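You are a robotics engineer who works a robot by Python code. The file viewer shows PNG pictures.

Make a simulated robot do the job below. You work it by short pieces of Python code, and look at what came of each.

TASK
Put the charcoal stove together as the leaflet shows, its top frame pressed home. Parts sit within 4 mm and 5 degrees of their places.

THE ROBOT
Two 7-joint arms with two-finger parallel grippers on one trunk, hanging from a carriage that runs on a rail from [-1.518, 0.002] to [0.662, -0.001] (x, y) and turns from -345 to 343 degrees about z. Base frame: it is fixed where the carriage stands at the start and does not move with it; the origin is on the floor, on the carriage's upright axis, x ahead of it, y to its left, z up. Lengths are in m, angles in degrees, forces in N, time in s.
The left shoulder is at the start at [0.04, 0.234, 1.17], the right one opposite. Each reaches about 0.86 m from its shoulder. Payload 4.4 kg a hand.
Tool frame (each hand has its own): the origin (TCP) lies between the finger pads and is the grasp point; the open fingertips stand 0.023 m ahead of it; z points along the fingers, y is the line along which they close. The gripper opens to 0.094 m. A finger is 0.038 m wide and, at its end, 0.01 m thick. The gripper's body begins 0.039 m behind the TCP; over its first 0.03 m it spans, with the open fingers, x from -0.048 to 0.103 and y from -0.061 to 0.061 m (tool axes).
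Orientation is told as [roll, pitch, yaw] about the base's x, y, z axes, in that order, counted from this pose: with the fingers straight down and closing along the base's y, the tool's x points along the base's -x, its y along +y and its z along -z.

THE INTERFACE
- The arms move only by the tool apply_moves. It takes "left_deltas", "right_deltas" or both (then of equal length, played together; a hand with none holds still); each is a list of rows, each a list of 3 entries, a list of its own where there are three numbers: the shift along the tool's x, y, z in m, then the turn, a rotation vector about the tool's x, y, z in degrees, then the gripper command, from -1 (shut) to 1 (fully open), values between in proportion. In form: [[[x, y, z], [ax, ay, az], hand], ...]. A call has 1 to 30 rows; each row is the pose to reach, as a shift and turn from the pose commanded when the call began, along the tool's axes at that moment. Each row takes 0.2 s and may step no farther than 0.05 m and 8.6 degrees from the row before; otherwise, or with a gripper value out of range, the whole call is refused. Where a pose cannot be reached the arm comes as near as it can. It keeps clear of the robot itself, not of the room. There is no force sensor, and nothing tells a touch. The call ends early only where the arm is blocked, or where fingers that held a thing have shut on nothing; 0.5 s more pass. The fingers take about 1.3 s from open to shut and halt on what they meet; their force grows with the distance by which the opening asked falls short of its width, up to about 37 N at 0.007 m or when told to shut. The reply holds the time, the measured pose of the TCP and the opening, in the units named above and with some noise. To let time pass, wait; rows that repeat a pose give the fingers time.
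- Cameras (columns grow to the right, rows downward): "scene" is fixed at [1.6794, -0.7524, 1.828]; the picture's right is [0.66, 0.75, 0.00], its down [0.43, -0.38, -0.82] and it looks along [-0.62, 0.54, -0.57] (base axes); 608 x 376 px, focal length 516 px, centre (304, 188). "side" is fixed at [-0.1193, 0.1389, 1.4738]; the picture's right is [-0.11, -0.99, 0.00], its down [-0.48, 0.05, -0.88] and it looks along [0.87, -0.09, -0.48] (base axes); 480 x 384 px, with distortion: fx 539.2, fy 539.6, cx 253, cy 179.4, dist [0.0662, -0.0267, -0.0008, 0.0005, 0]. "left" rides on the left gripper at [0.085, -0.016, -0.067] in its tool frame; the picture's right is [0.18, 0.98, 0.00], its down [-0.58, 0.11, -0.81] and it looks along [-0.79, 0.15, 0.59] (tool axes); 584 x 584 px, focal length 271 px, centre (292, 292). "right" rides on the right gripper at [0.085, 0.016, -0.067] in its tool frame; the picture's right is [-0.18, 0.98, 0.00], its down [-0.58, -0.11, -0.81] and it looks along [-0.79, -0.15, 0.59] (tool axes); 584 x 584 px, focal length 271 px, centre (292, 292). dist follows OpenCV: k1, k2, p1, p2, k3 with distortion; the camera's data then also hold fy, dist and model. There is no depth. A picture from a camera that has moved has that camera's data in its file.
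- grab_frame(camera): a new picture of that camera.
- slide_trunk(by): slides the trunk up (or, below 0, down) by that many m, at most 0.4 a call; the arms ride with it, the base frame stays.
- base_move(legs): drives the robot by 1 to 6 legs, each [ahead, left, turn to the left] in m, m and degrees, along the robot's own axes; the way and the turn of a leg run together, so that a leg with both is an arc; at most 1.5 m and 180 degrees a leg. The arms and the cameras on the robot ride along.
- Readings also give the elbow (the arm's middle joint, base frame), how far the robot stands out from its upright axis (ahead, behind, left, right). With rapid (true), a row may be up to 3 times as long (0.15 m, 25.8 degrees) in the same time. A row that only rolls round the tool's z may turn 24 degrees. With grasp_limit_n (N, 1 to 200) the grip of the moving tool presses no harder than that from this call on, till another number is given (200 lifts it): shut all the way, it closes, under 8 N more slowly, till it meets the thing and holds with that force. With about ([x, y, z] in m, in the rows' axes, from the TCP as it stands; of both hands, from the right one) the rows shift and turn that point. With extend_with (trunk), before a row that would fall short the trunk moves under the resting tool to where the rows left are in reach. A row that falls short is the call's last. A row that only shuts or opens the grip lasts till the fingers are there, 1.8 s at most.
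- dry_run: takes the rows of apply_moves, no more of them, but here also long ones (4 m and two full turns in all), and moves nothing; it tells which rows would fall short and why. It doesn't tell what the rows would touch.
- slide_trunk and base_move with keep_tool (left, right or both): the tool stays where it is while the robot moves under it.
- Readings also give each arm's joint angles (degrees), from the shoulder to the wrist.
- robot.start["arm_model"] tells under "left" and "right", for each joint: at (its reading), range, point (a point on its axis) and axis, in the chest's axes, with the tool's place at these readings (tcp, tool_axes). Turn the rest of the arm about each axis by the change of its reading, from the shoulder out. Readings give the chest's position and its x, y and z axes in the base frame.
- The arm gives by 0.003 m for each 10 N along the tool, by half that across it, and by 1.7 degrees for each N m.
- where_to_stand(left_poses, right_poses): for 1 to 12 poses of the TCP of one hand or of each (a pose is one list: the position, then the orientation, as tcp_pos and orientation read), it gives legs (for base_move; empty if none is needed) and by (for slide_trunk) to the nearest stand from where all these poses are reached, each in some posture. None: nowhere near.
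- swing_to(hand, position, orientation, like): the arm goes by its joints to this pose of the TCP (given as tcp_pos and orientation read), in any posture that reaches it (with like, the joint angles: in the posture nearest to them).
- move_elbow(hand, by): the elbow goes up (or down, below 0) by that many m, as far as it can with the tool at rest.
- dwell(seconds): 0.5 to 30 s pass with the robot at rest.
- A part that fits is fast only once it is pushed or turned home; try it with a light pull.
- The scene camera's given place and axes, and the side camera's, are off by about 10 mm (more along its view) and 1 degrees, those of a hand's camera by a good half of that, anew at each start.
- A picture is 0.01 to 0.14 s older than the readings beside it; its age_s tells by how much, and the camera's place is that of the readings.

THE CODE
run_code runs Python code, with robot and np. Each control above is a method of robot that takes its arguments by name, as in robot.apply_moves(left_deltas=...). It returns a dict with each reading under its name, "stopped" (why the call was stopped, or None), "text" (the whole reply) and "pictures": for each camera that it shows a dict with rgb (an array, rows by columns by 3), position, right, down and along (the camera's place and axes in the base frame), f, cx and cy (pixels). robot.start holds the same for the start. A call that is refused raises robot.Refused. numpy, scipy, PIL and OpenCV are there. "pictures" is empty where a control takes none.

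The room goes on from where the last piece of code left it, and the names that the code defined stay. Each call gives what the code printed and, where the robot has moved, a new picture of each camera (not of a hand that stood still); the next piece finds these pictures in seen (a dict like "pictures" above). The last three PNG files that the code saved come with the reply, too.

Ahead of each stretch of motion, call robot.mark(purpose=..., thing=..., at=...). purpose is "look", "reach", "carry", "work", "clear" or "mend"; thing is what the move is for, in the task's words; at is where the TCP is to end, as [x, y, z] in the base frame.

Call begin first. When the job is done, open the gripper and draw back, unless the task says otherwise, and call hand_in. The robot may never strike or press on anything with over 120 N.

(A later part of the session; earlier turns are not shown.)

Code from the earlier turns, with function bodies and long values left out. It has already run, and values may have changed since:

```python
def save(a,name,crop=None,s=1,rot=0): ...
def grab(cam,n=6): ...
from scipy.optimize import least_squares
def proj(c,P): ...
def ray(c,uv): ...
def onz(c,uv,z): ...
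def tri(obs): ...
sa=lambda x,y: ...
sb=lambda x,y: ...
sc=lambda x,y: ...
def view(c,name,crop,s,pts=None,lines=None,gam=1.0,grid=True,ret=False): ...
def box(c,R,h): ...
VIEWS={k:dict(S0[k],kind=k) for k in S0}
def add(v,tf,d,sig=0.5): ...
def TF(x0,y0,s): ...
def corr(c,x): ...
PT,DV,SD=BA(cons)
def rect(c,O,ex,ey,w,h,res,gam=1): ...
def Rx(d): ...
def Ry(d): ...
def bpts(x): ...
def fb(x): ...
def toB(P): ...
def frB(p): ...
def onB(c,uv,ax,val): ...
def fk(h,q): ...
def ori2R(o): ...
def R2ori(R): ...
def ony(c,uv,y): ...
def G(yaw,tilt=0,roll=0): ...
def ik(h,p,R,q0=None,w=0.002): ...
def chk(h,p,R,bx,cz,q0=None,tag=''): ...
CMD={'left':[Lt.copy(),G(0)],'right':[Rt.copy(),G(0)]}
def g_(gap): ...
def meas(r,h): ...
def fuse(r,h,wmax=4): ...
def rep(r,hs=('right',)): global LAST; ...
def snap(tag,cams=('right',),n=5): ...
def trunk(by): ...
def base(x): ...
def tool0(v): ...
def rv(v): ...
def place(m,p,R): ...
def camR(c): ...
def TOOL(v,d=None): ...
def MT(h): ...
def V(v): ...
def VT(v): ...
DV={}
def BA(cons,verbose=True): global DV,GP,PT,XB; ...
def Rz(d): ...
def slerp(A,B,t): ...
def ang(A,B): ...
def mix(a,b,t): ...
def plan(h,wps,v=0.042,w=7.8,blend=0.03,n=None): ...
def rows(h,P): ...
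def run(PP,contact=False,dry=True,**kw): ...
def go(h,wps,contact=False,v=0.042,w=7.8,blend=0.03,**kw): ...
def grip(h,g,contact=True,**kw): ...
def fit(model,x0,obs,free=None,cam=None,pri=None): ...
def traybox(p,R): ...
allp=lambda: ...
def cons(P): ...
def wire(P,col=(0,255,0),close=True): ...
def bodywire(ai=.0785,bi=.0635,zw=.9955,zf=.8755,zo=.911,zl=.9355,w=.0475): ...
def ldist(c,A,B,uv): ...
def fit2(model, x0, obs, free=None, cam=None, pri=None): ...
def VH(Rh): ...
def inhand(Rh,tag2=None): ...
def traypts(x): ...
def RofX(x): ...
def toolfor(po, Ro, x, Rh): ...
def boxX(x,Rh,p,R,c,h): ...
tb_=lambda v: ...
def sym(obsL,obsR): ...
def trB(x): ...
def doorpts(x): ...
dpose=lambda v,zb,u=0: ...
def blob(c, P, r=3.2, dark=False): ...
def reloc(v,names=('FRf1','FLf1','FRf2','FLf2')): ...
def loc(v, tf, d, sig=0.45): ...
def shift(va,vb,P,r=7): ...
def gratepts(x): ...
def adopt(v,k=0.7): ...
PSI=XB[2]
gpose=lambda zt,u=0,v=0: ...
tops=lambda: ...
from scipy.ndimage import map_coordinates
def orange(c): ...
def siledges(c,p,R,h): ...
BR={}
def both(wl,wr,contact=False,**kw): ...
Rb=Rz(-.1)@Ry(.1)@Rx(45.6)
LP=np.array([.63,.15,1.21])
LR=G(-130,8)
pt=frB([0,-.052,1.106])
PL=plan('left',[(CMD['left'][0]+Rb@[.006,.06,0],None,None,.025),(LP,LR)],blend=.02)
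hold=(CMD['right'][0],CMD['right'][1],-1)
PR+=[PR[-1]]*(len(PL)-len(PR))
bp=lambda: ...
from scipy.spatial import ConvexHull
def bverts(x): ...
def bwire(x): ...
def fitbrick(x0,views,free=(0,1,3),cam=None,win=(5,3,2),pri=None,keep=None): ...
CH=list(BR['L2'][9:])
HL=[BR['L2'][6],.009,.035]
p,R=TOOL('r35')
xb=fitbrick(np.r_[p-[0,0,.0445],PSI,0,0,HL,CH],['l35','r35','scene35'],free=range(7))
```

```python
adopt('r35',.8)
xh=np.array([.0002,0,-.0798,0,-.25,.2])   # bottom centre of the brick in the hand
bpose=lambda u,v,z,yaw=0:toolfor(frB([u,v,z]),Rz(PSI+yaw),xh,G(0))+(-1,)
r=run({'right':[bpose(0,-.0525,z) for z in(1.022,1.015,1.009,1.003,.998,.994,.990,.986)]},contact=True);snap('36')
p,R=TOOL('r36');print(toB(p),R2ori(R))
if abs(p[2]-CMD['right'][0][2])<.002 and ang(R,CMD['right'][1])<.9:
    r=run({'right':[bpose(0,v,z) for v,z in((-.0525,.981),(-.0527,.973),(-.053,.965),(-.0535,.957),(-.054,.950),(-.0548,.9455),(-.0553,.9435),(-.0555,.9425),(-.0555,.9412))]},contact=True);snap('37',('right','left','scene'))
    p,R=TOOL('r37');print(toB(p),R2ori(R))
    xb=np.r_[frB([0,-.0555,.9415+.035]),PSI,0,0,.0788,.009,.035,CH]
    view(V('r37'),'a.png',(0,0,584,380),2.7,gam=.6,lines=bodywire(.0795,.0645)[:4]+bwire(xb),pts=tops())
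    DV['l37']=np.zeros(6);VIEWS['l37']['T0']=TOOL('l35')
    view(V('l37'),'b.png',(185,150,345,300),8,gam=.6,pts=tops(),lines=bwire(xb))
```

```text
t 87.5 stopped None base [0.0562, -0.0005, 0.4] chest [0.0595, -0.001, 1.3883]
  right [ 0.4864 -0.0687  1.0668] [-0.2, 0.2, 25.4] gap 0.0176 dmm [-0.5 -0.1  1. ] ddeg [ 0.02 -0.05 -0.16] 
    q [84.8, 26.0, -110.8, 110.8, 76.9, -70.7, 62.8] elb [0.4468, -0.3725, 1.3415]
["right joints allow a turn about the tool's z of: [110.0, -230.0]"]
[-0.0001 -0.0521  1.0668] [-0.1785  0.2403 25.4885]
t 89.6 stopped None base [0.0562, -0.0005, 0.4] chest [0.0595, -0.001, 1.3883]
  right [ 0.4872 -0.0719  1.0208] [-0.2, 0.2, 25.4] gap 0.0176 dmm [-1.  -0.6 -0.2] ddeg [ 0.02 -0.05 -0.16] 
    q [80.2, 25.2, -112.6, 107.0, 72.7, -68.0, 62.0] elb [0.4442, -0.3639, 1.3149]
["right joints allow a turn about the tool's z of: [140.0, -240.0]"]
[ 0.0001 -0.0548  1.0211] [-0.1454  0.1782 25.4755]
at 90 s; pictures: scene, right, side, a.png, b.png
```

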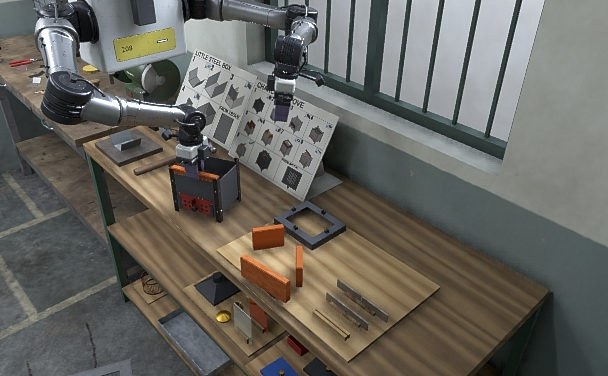

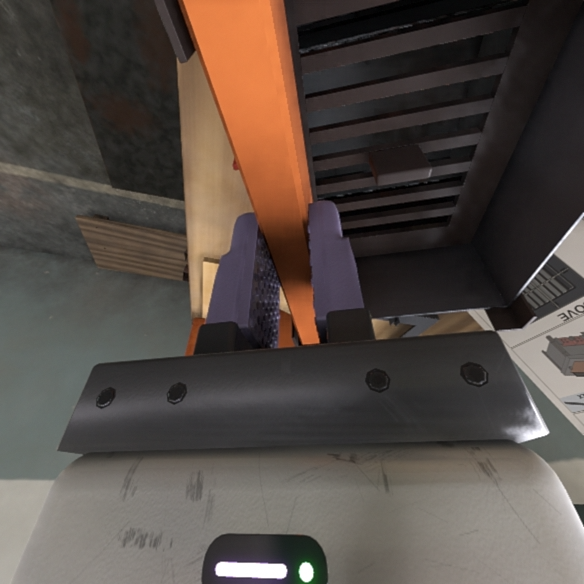

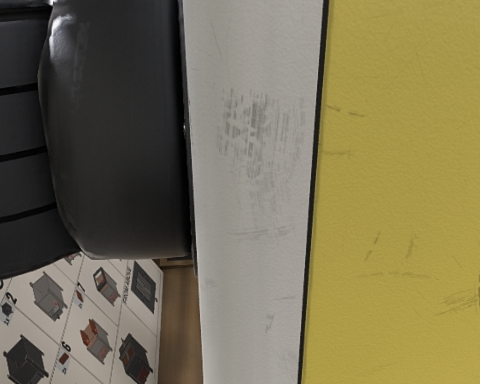

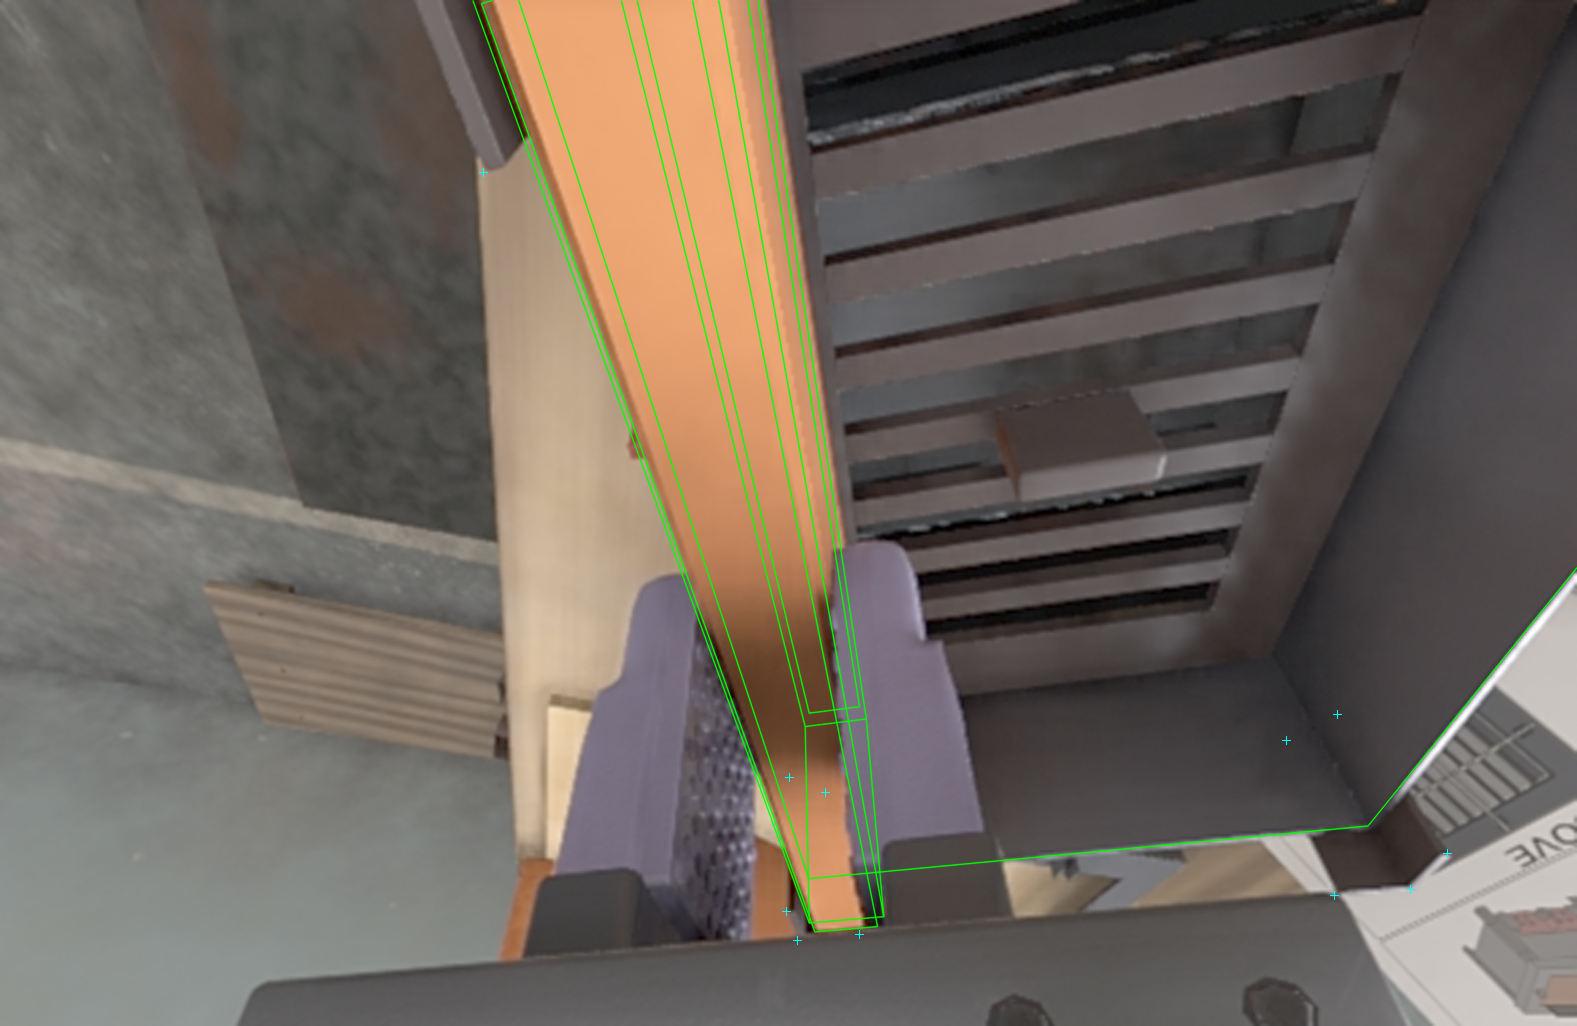

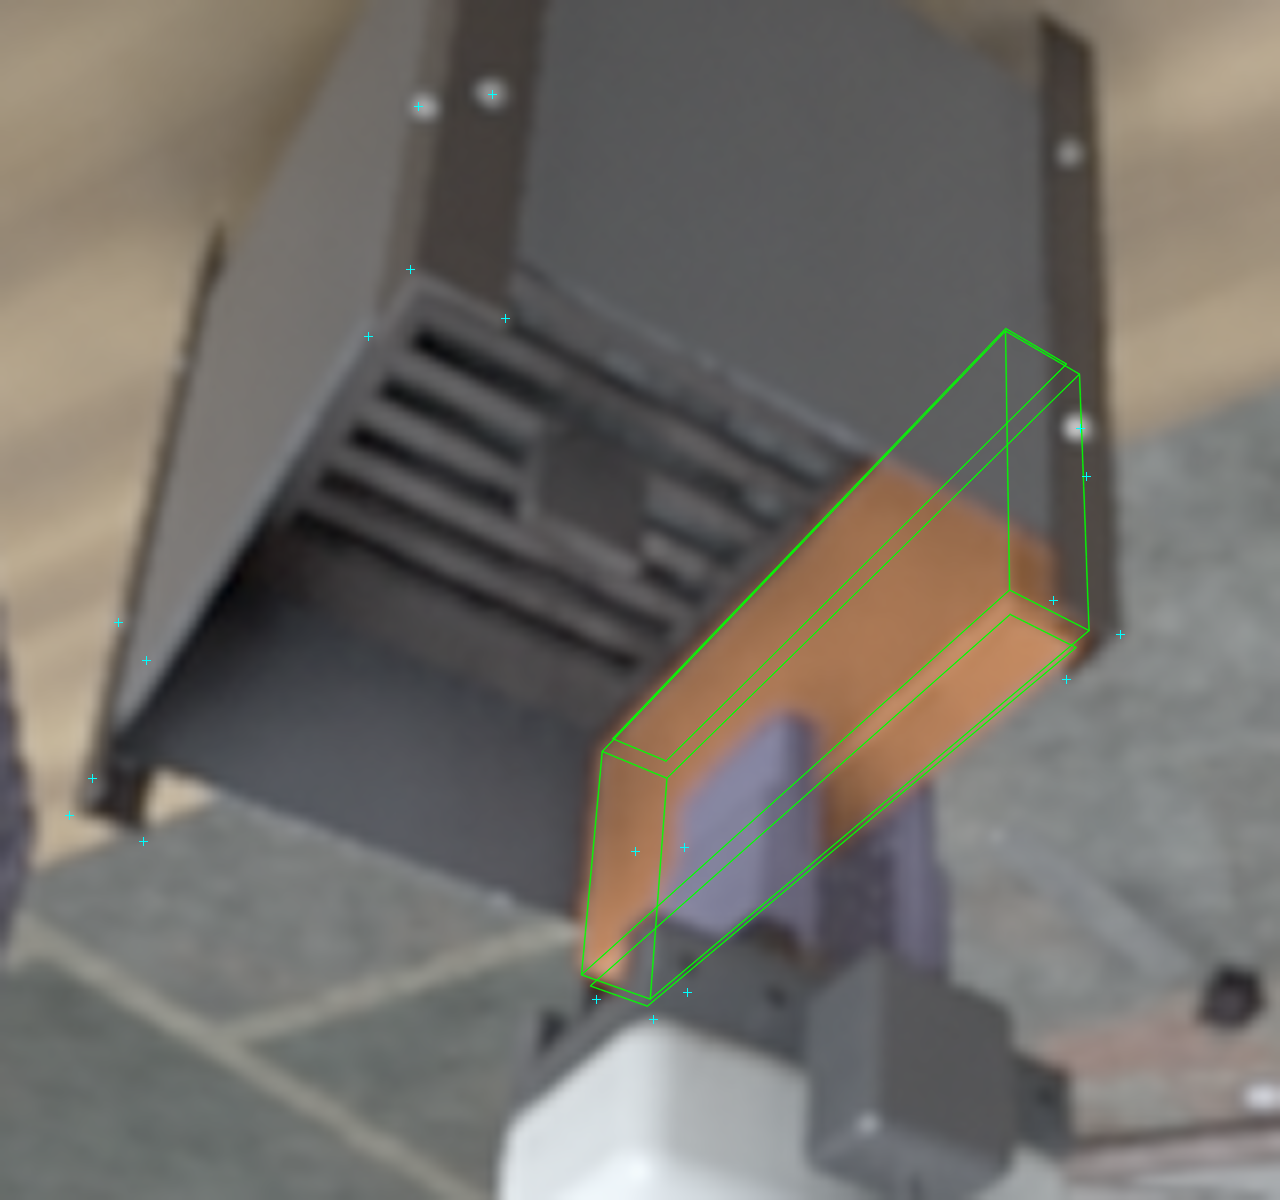

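```python
loc('r37',TF(0,0,2.7),{'B:FLtopu':(482,172),'B:BRtopu':(1449,853),'B:BRtopv':(1334,895)},.6);print(toB(TOOL('r37')[0]))
e=bpose(0,-.0567,.9406)
run({'right':[bpose(0,-.0567,.9412),e,e,(e[0],e[1],g_(.032))]},contact=True,dry=False);snap('38',('right','left'))
b=BR['L1'];pg=np.r_[b[:2],.9298+.0095];Rg=G(b[3])
for bx in(.24,.27,.30):
    q=chk('right',pg,Rg,bx,1.388,LAST['right_joint angles'],tag='L1');chk('right',np.r_[BR['S2'][:2],.939],G(138),bx,1.388,q,tag='S2')
    chk('right',frB([0,.053,1.105]),G(PSI),bx,1.388,LAST['right_joint angles'],tag='back hi');chk('right',frB([-.069,0,1.105]),G(PSI+90),bx,1.388,LAST['right_joint angles'],tag='left hi')
view(V('r38'),'a.png',(0,0,584,380),2.7,gam=.6,lines=bodywire(.0795,.0645)[:4]+bwire(xb),pts=tops())
```

```text
r37 dv [0.1 0.1 0. ] [ 0.01 -0.01 -0.04] res [ 0.  -0.1 -0.4  0.   0.3  0.2]
[ 0.0001 -0.0547  1.0211]
t 91.7 stopped None base [0.0562, -0.0005, 0.4] chest [0.0596, -0.001, 1.3883]
  right [ 0.488  -0.0721  1.0198] [-0.2, 0.2, 25.4] gap 0.0313 dmm [-0.7  0.3 -0.6] ddeg [ 0.02 -0.05 -0.16] 
    q [80.2, 25.3, -112.6, 107.0, 72.6, -67.9, 61.8] elb [0.4432, -0.3647, 1.3175]
["right joints allow a turn about the tool's z of: [140.0, -240.0]"]
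L1 0.24 1.388 [  68.    9. -102.   40.   87.  -64.   26.] err 0.00 elbow [ 0.63 -0.27  1.24]
S2 0.24 1.388 [  67.  -12. -105.   10.   95.  -63. -114.] err 1.62 elbow [ 0.61 -0.13  1.24]
back hi 0.24 1.388 [  78.    3. -107.  135.   69.  -86.  108.] err 0.00 elbow [ 0.65 -0.23  1.3 ]
left hi 0.24 1.388 [  96.   -2. -126.  144.   68.  -64.   33.] err 2.32 elbow [ 0.65 -0.19  1.41]
L1 0.27 1.388 [  70.   15. -105.   54.   85.  -63.   35.] err 0.00 elbow [ 0.65 -0.3   1.25]
S2 0.27 1.388 [  67.   -5. -102.   25.   88.  -65. -104.] err 0.01 elbow [ 0.65 -0.17  1.24]
back hi 0.27 1.388 [  75.    0. -108.  137.   67.  -89.  114.] err 0.00 elbow [ 0.67 -0.21  1.28]
left hi 0.27 1.388 [  96.   -9. -126.  144.   68.  -64.   40.] err 3.39 elbow [ 0.68 -0.15  1.41]
L1 0.3 1.388 [  71.   19. -107.   64.   82.  -62.   42.] err 0.00 elbow [ 0.68 -0.33  1.26]
S2 0.3 1.388 [  69.    2. -106.   45.   87.  -64.  -92.] err 0.00 elbow [ 0.69 -0.22  1.25]
back hi 0.3 1.388 [  73.   -3. -109.  139.   66.  -92.  120.] err 0.00 elbow [ 0.69 -0.18  1.27]
left hi 0.3 1.388 [  93.  -16. -125.  144.   69.  -67.   46.] err 4.20 elbow [ 0.69 -0.11  1.39]
at 92 s; pictures: scene, right, side, a.png
```

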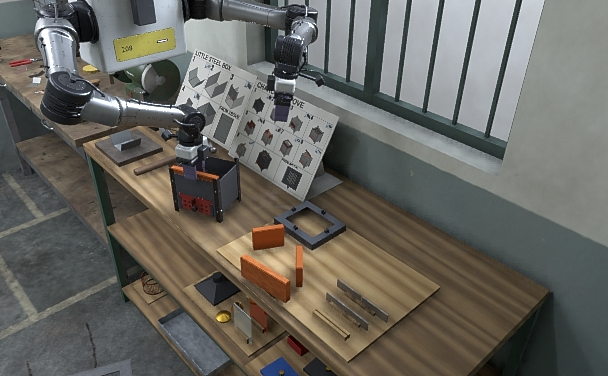

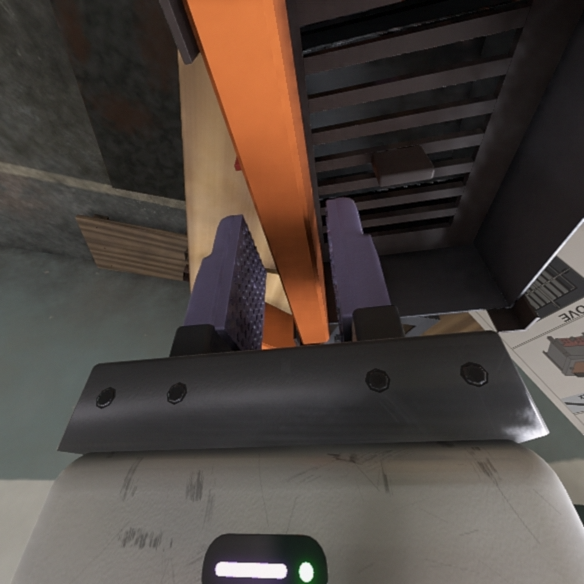

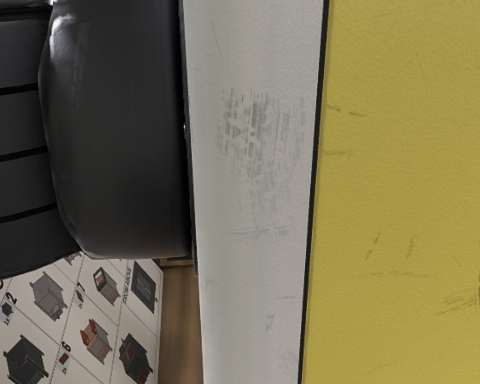

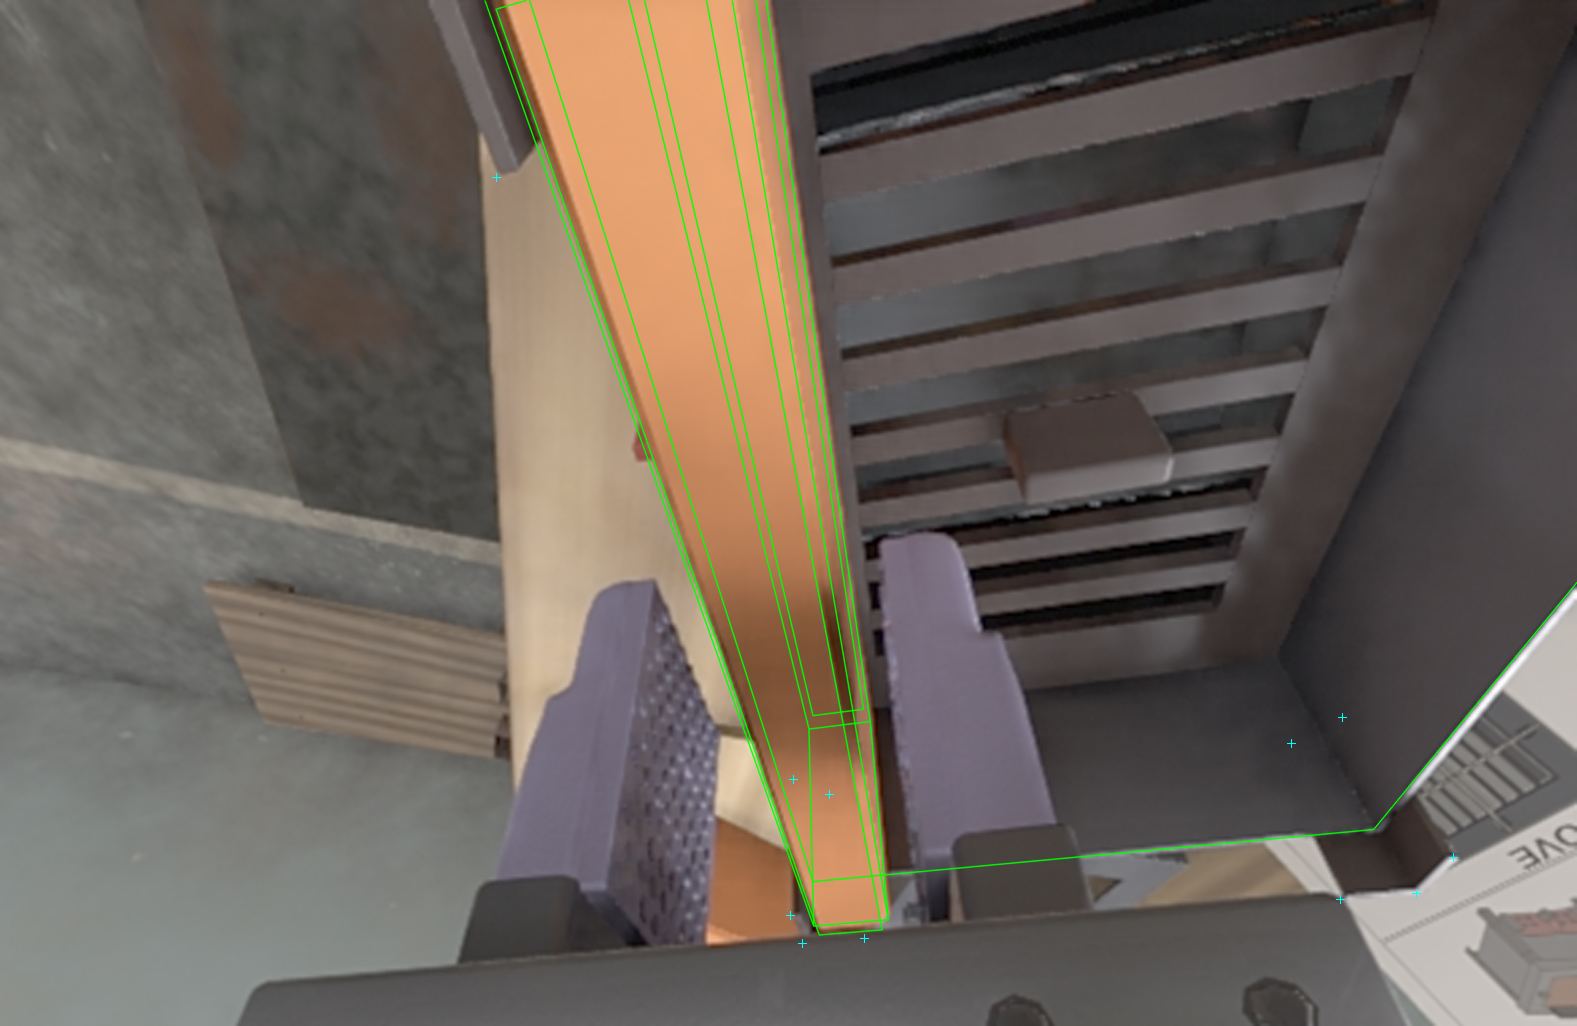

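```python
BX2=.275;dx=np.array([BX2-.0595,0,0]);pre=pg+Rz(b[3])@[-.02,0,.075]
robot.mark(purpose='clear',thing='long brick',at=(CMD['right'][0]+[0,0,.045]).tolist())
go('right',[(CMD['right'][0]+[0,0,.045],None,None,.02),([.60,-.12,1.06],G(14),g_(.05)),(pre-dx,Rg,g_(.06))],blend=.018);snap('39',('left',))
robot.mark(purpose='reach',thing='second long brick',at=pg.tolist())
base(BX2);snap('40',('right','left','scene','side'))
for n in('FRf2','FRs1','FLf2','FLf1'): print(n,shift('scene','scene40',PT['B:'+n],3))
x1=fitbrick(np.r_[b[:6],.0788,.0089,.035,CH],['r40'],free=(0,1,3))
x2=fitbrick(x1,['r40','l40','scene','side','l7','r6','r11','r12'],free=(0,1,2,3))
print(TOOL('r40')[0],R2ori(TOOL('r40')[1]),CMD['right'][0])
view(V('r40'),'a.png',(0,0,584,380),2.7,gam=.8,lines=bwire(x1))
```

```text
t 94.0 stopped None base [0.0562, -0.0005, 0.4] chest [0.0596, -0.001, 1.3878]
  right [ 0.6504 -0.1326  1.0158] [0.3, 0.0, 8.1] gap 0.0605 dmm [-0.7 -1.   1.5] ddeg [0.3  0.04 0.12] 
    q [78.8, 23.4, -107.2, 73.9, 85.8, -66.2, 45.2] elb [0.447, -0.3526, 1.3105]
["right joints allow a turn about the tool's z of: [130.0, -210.0]"]
t 95.9 stopped None base [0.2737, -0.0029, 0.2] chest [0.2747, -0.0003, 1.3886]
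  left [0.8461 0.1482 1.2094] [0.0, -8.0, -130.0] gap 0.0935 dmm [ 0.5 -1.6 -0.6] ddeg [-0.    0.   -0.02] 
    q [83.2, 32.4, -82.3, 87.0, 91.8, -91.8, -75.9] elb [0.6415, 0.4094, 1.3526]
  right [ 0.8663 -0.1322  1.0156] [0.3, 0.0, 8.1] gap 0.0605 dmm [-0.1 -0.4  1. ] ddeg [0.24 0.03 0.1 ] 
    q [78.8, 23.4, -107.3, 74.0, 85.8, -66.3, 45.3] elb [0.6608, -0.3528, 1.3094]
FRf2 [0. 0.]
FRs1 [0. 0.]
FLf2 [0. 0.]
FLf1 [0. 0.]
brick [ 0.8871 -0.1271  0.8953  8.4139  0.      0.      0.0788  0.0089  0.035   0.0019  0.0016  0.0034] 
  +- [0.0001 0.     0.0581] {'r40': 150} med 0.13
brick [ 0.8863 -0.1277  0.8944  8.2866  0.      0.      0.0788  0.0089  0.035   0.0019  0.0016  0.0034] 
  +- [0.0001 0.0001 0.0001 0.0734] {'r40': 149, 'l40': 144, 'scene': 148, 'side': 147, 'l7': 140, 'r6': 84, 'r11': 87, 'r12': 24} med 0.51
[ 0.8662 -0.1323  1.0151] [0.3077 0.0083 8.088 ] [ 0.8663 -0.1322  1.0156]
at 96 s; pictures: scene, right, left, side, a.png
```

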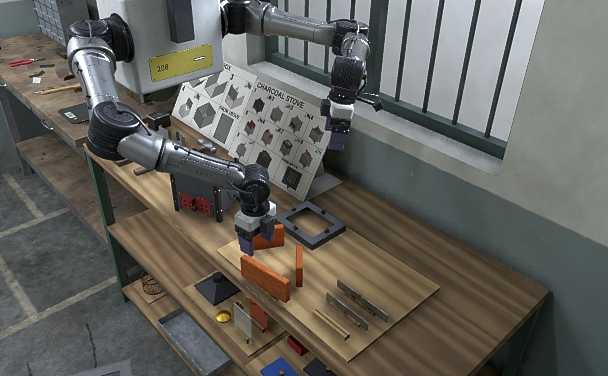

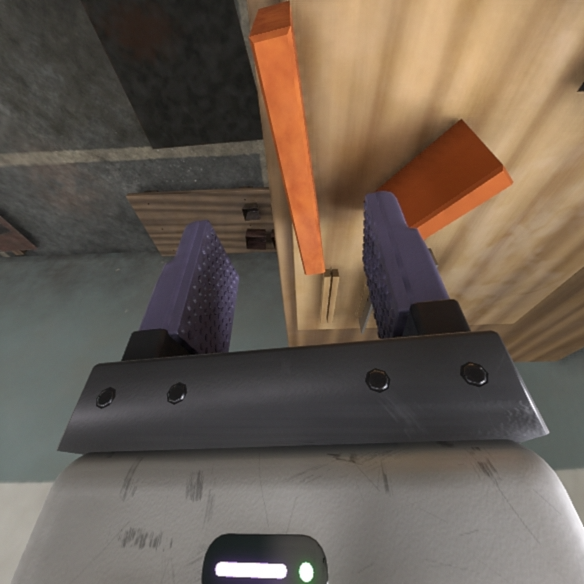

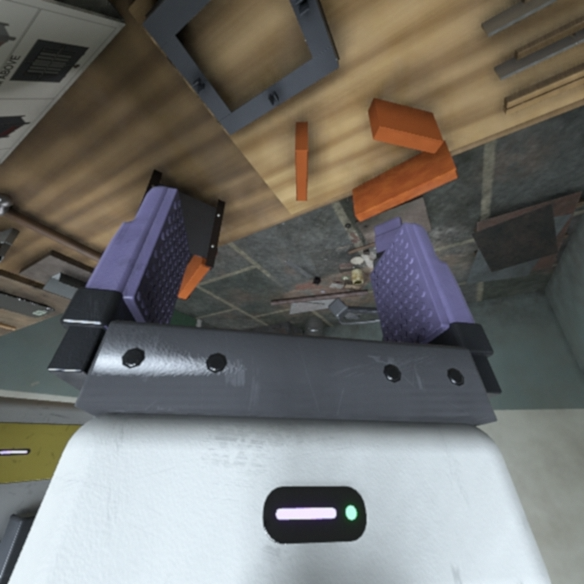

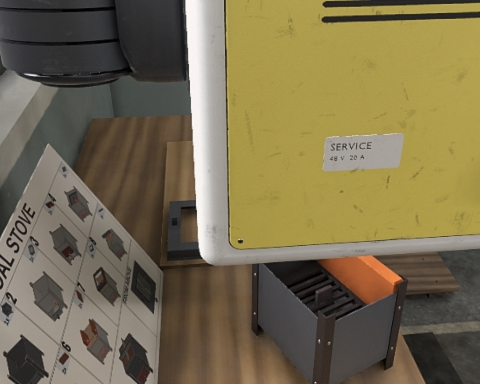

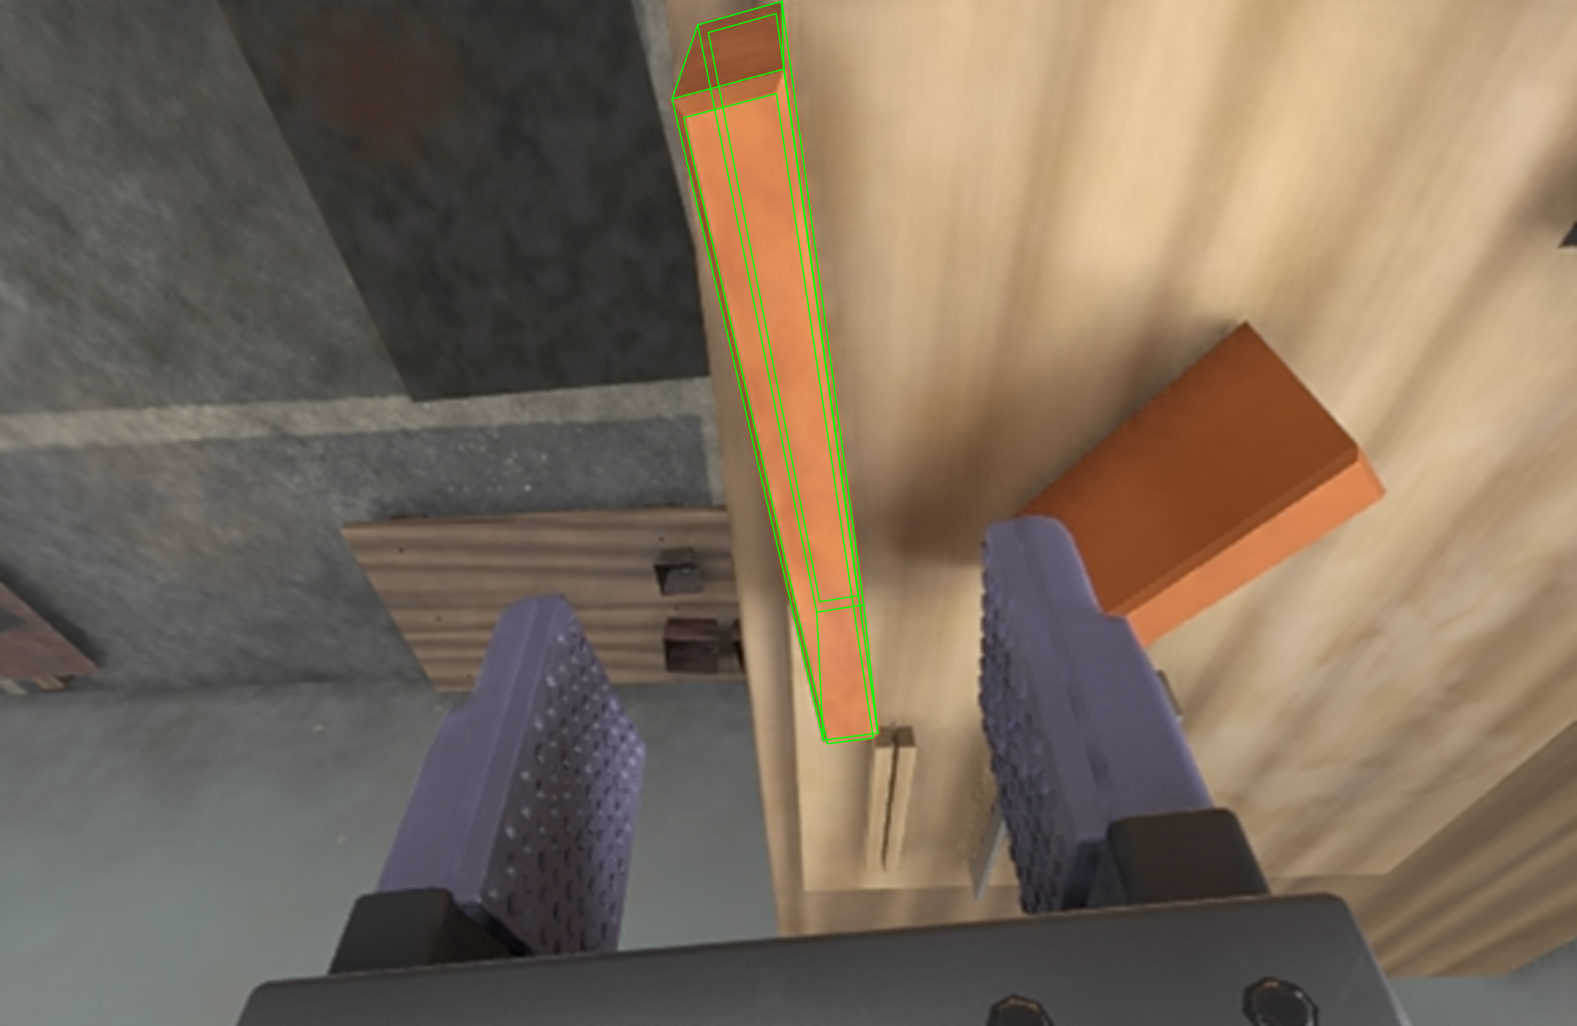

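```python
adopt('r40',1);pg=np.r_[x1[:2],x1[2]+.0447];Rg=G(x1[3])
go('right',[(pg+[0,0,.025],Rg,g_(.042),.03),(pg,Rg,g_(.034),.013)],blend=.012);snap('41')
r=grip('right',-1);snap('42')
if 0.014<r['right_finger_gap']<0.021:
    robot.mark(purpose='carry',thing='second long brick',at=frB([0,.0555,1.021]).tolist())
    BX=.16;dx=np.array([.2747-BX,0,0])
    go('right',[(pg+[0,0,.03],None,None,.015),(pg+[-.01,0,.10],None,None,.035),([.75,-.07,1.112],G(16)),(frB([0,.052,1.108])+dx,G(PSI))],blend=.03);snap('43',('right','left','scene'))
    base(BX);snap('44',('right','left','scene'))
    view(V('r44'),'a.png',(0,0,584,380),2.7,gam=.6,lines=bodywire(.0795,.0645)[:4]+bwire(xb),pts=tops())
    view(V('l44'),'b.png',(140,110,320,335),7,gam=.6,pts=bp())
```

```text
t 97.9 stopped None base [0.2742, -0.0029, 0.2] chest [0.275, -0.0003, 1.3885]
  right [ 0.8862 -0.1275  0.939 ] [0.0, -0.2, 8.1] gap 0.0356 dmm [-0.9 -0.4 -1. ] ddeg [ 0.03 -0.2  -0.31] 
    q [70.5, 16.0, -106.0, 56.7, 84.9, -62.1, 36.8] elb [0.659, -0.3066, 1.2549]
["right joints allow a turn about the tool's z of: [130.0, -200.0]"]
t 98.9 stopped None base [0.2742, -0.0029, 0.2] chest [0.2751, -0.0004, 1.3885]
  right [ 0.8862 -0.1276  0.939 ] [0.0, -0.2, 8.1] gap 0.0175 dmm [-0.7 -0.4 -0.8] ddeg [ 0.02 -0.16 -0.25] 
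    q [70.5, 16.0, -106.0, 56.7, 84.9, -62.1, 36.8] elb [0.659, -0.3066, 1.2549]
["right joints allow a turn about the tool's z of: [130.0, -200.0]"]
t 102.2 stopped None base [0.2742, -0.0029, 0.2] chest [0.2749, -0.0003, 1.389]
  right [0.5545 0.0258 1.1091] [-0.1, -0.2, 25.5] gap 0.0175 dmm [-2.   0.5  1.1] ddeg [-0.   -0.22 -0.06] 
    q [84.5, 9.4, -107.5, 126.8, 74.2, -78.9, 94.5] elb [0.6883, -0.2685, 1.3431]
["right joints allow a turn about the tool's z of: [80.0, -270.0]"]
t 104.0 stopped None base [0.1602, -0.0004, 0.4] chest [0.1598, -0.0013, 1.3876]
  left [0.7312 0.1491 1.2095] [0.0, -8.0, -130.0] gap 0.0935 dmm [0.  0.9 0.1] ddeg [ 0. -0. -0.] 
    q [83.2, 32.4, -82.3, 86.9, 91.8, -91.8, -75.9] elb [0.5295, 0.4137, 1.3511]
  right [0.4399 0.0237 1.1086] [-0.1, 0.0, 25.5] gap 0.0175 dmm [-1.3 -1.7  0.4] ddeg [-0.09  0.   -0.05] 
    q [84.5, 9.5, -107.5, 126.7, 74.4, -78.8, 94.3] elb [0.5727, -0.2641, 1.3439]
at 104 s; pictures: scene, right, left, side, a.png, b.png
```

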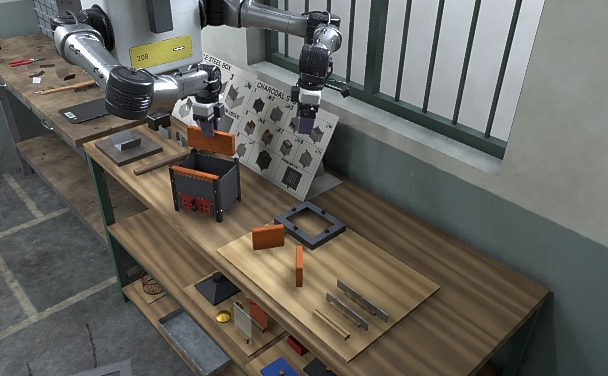

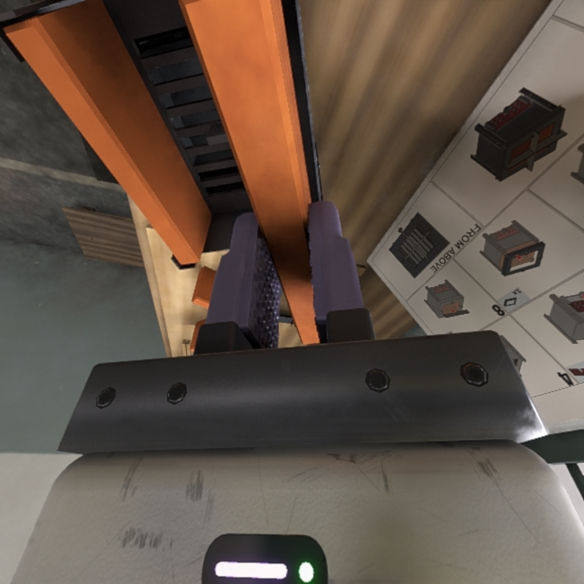

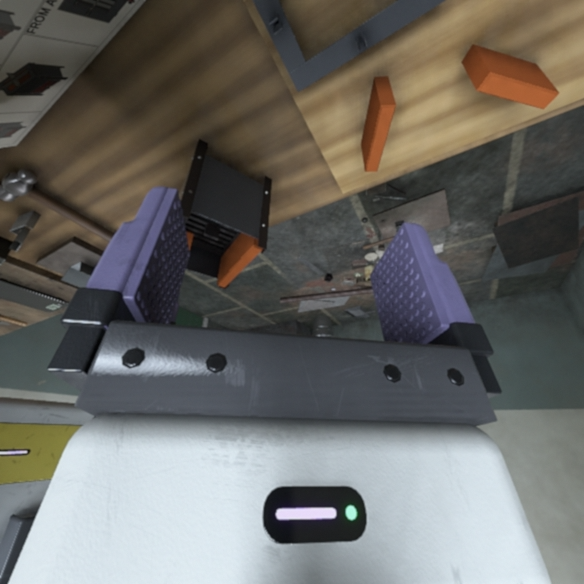

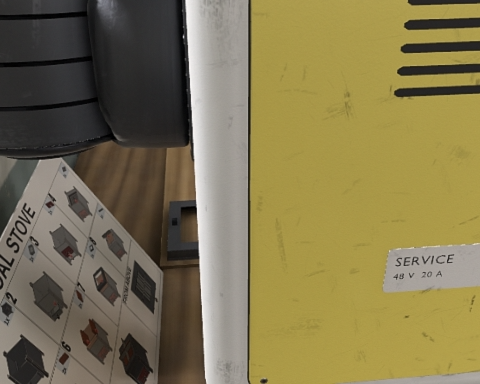

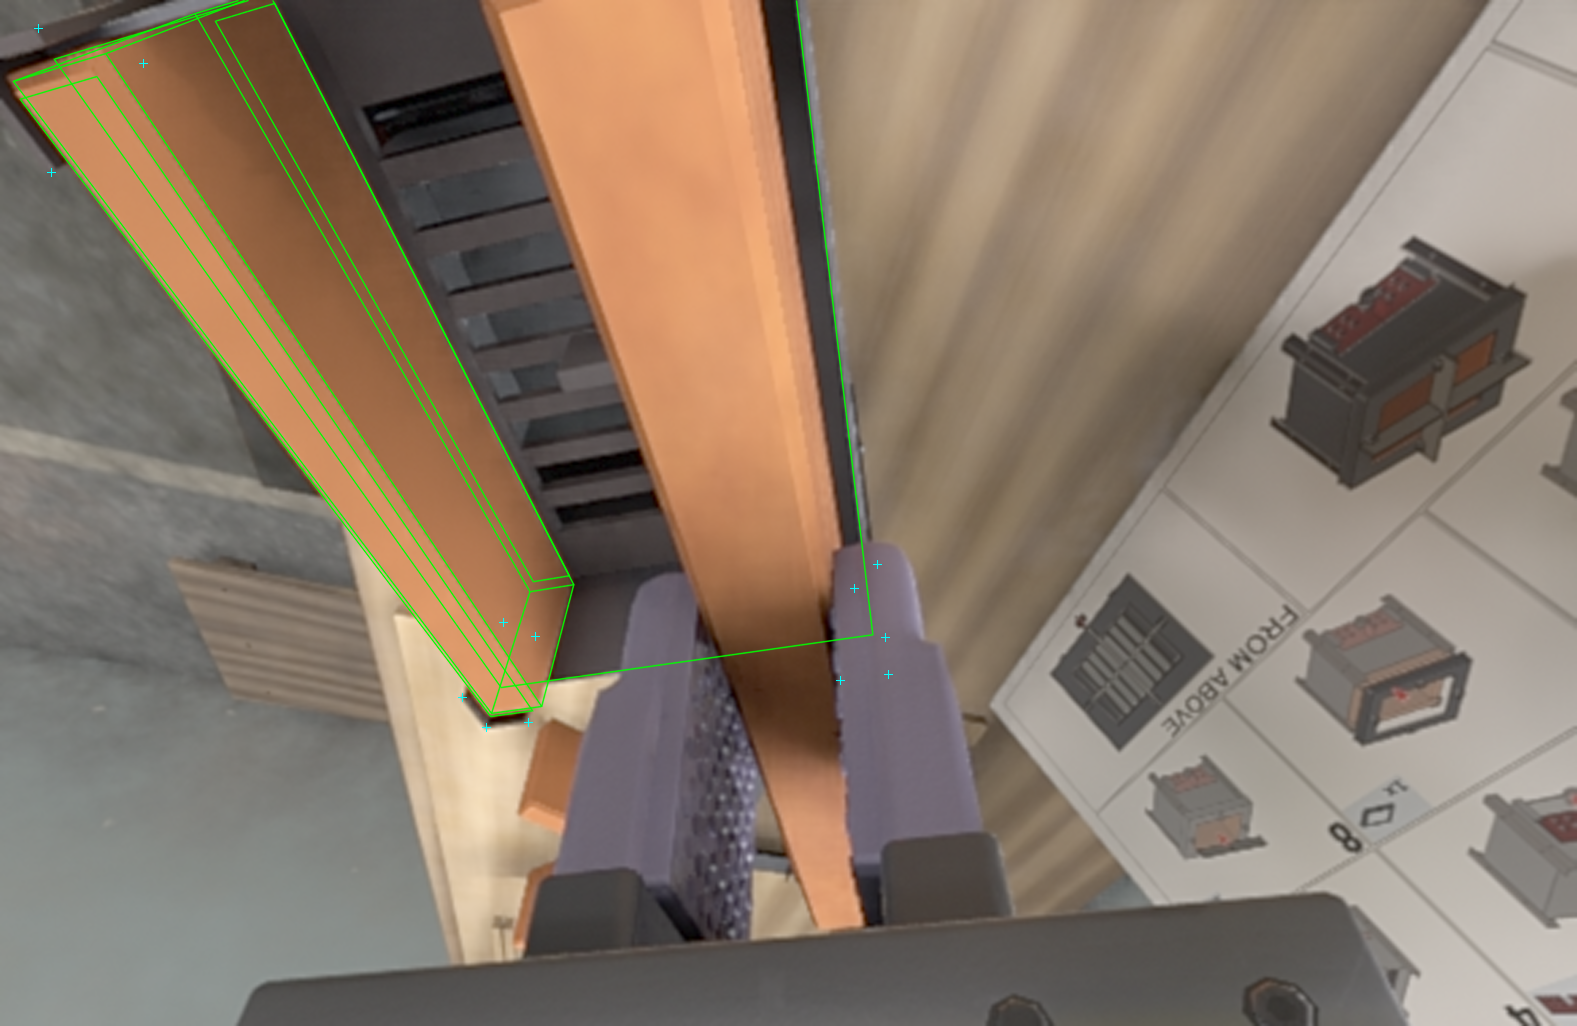

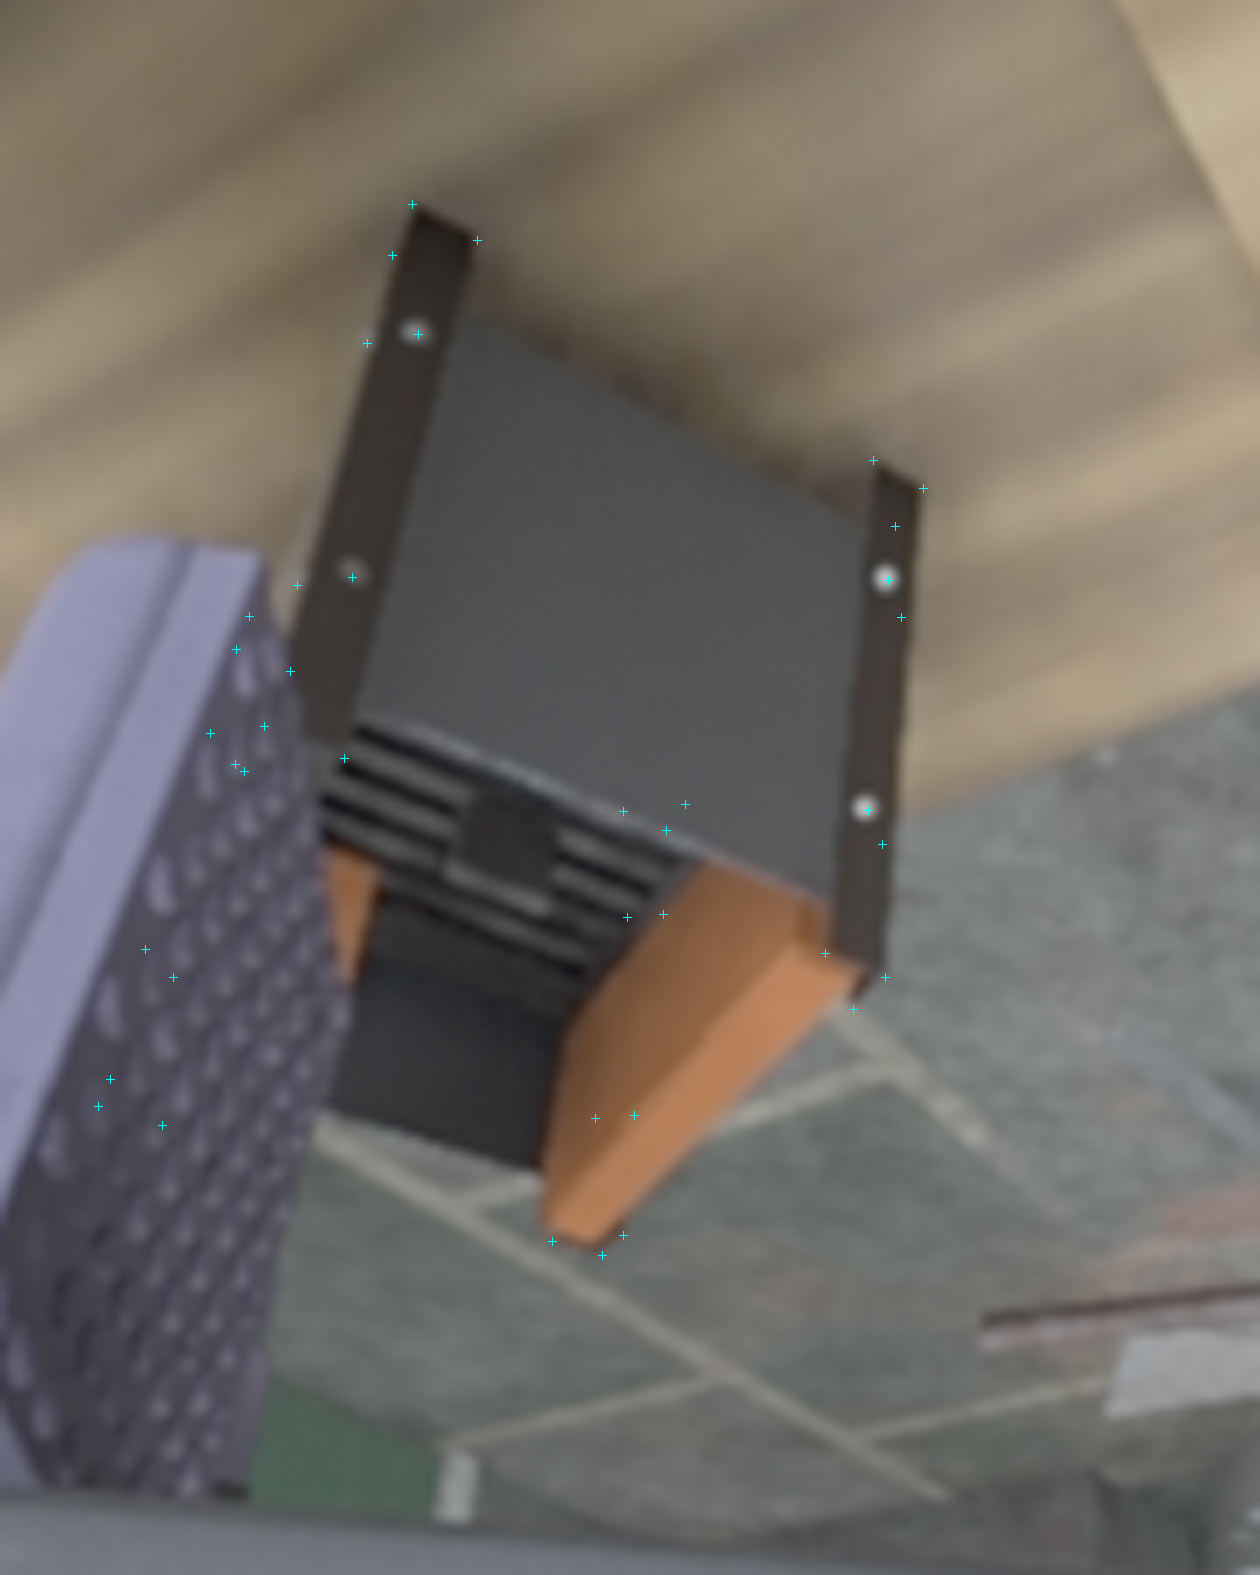

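```python
p,R=TOOL('r42');print('from grasp',G(0)@R.T@(x1[:3]-p),R2ori(R))
x=fitbrick(np.r_[0,0,-.044,0,0,0,.0788,.0089,.035,CH],['r43','l43','scene43','scene44'],free=(0,1,2,3,4),cam=inhand(G(0)))
view(V('r44'),'a.png',(0,0,120,90),11,gam=.5)
view(V('r44'),'b.png',(150,190,260,290),11,gam=.5)
view(V('r44'),'c.png',(170,0,320,60),10,gam=.9)
```

```text
from grasp [ 0.0011  0.0004 -0.0447] [-0.0165 -0.1798  8.1578]
brick [ 0.001  -0.0005 -0.0463  0.0121 -0.1122  0.      0.0788  0.0089  0.035   0.0019  0.0016  0.0034] 
  +- [0.0003 0.0001 0.0002 0.1086 0.2904] {'r43': 79, 'l43': 7, 'scene43': 127, 'scene44': 108} med 0.26
at 104 s; pictures: a.png, b.png, c.png
```

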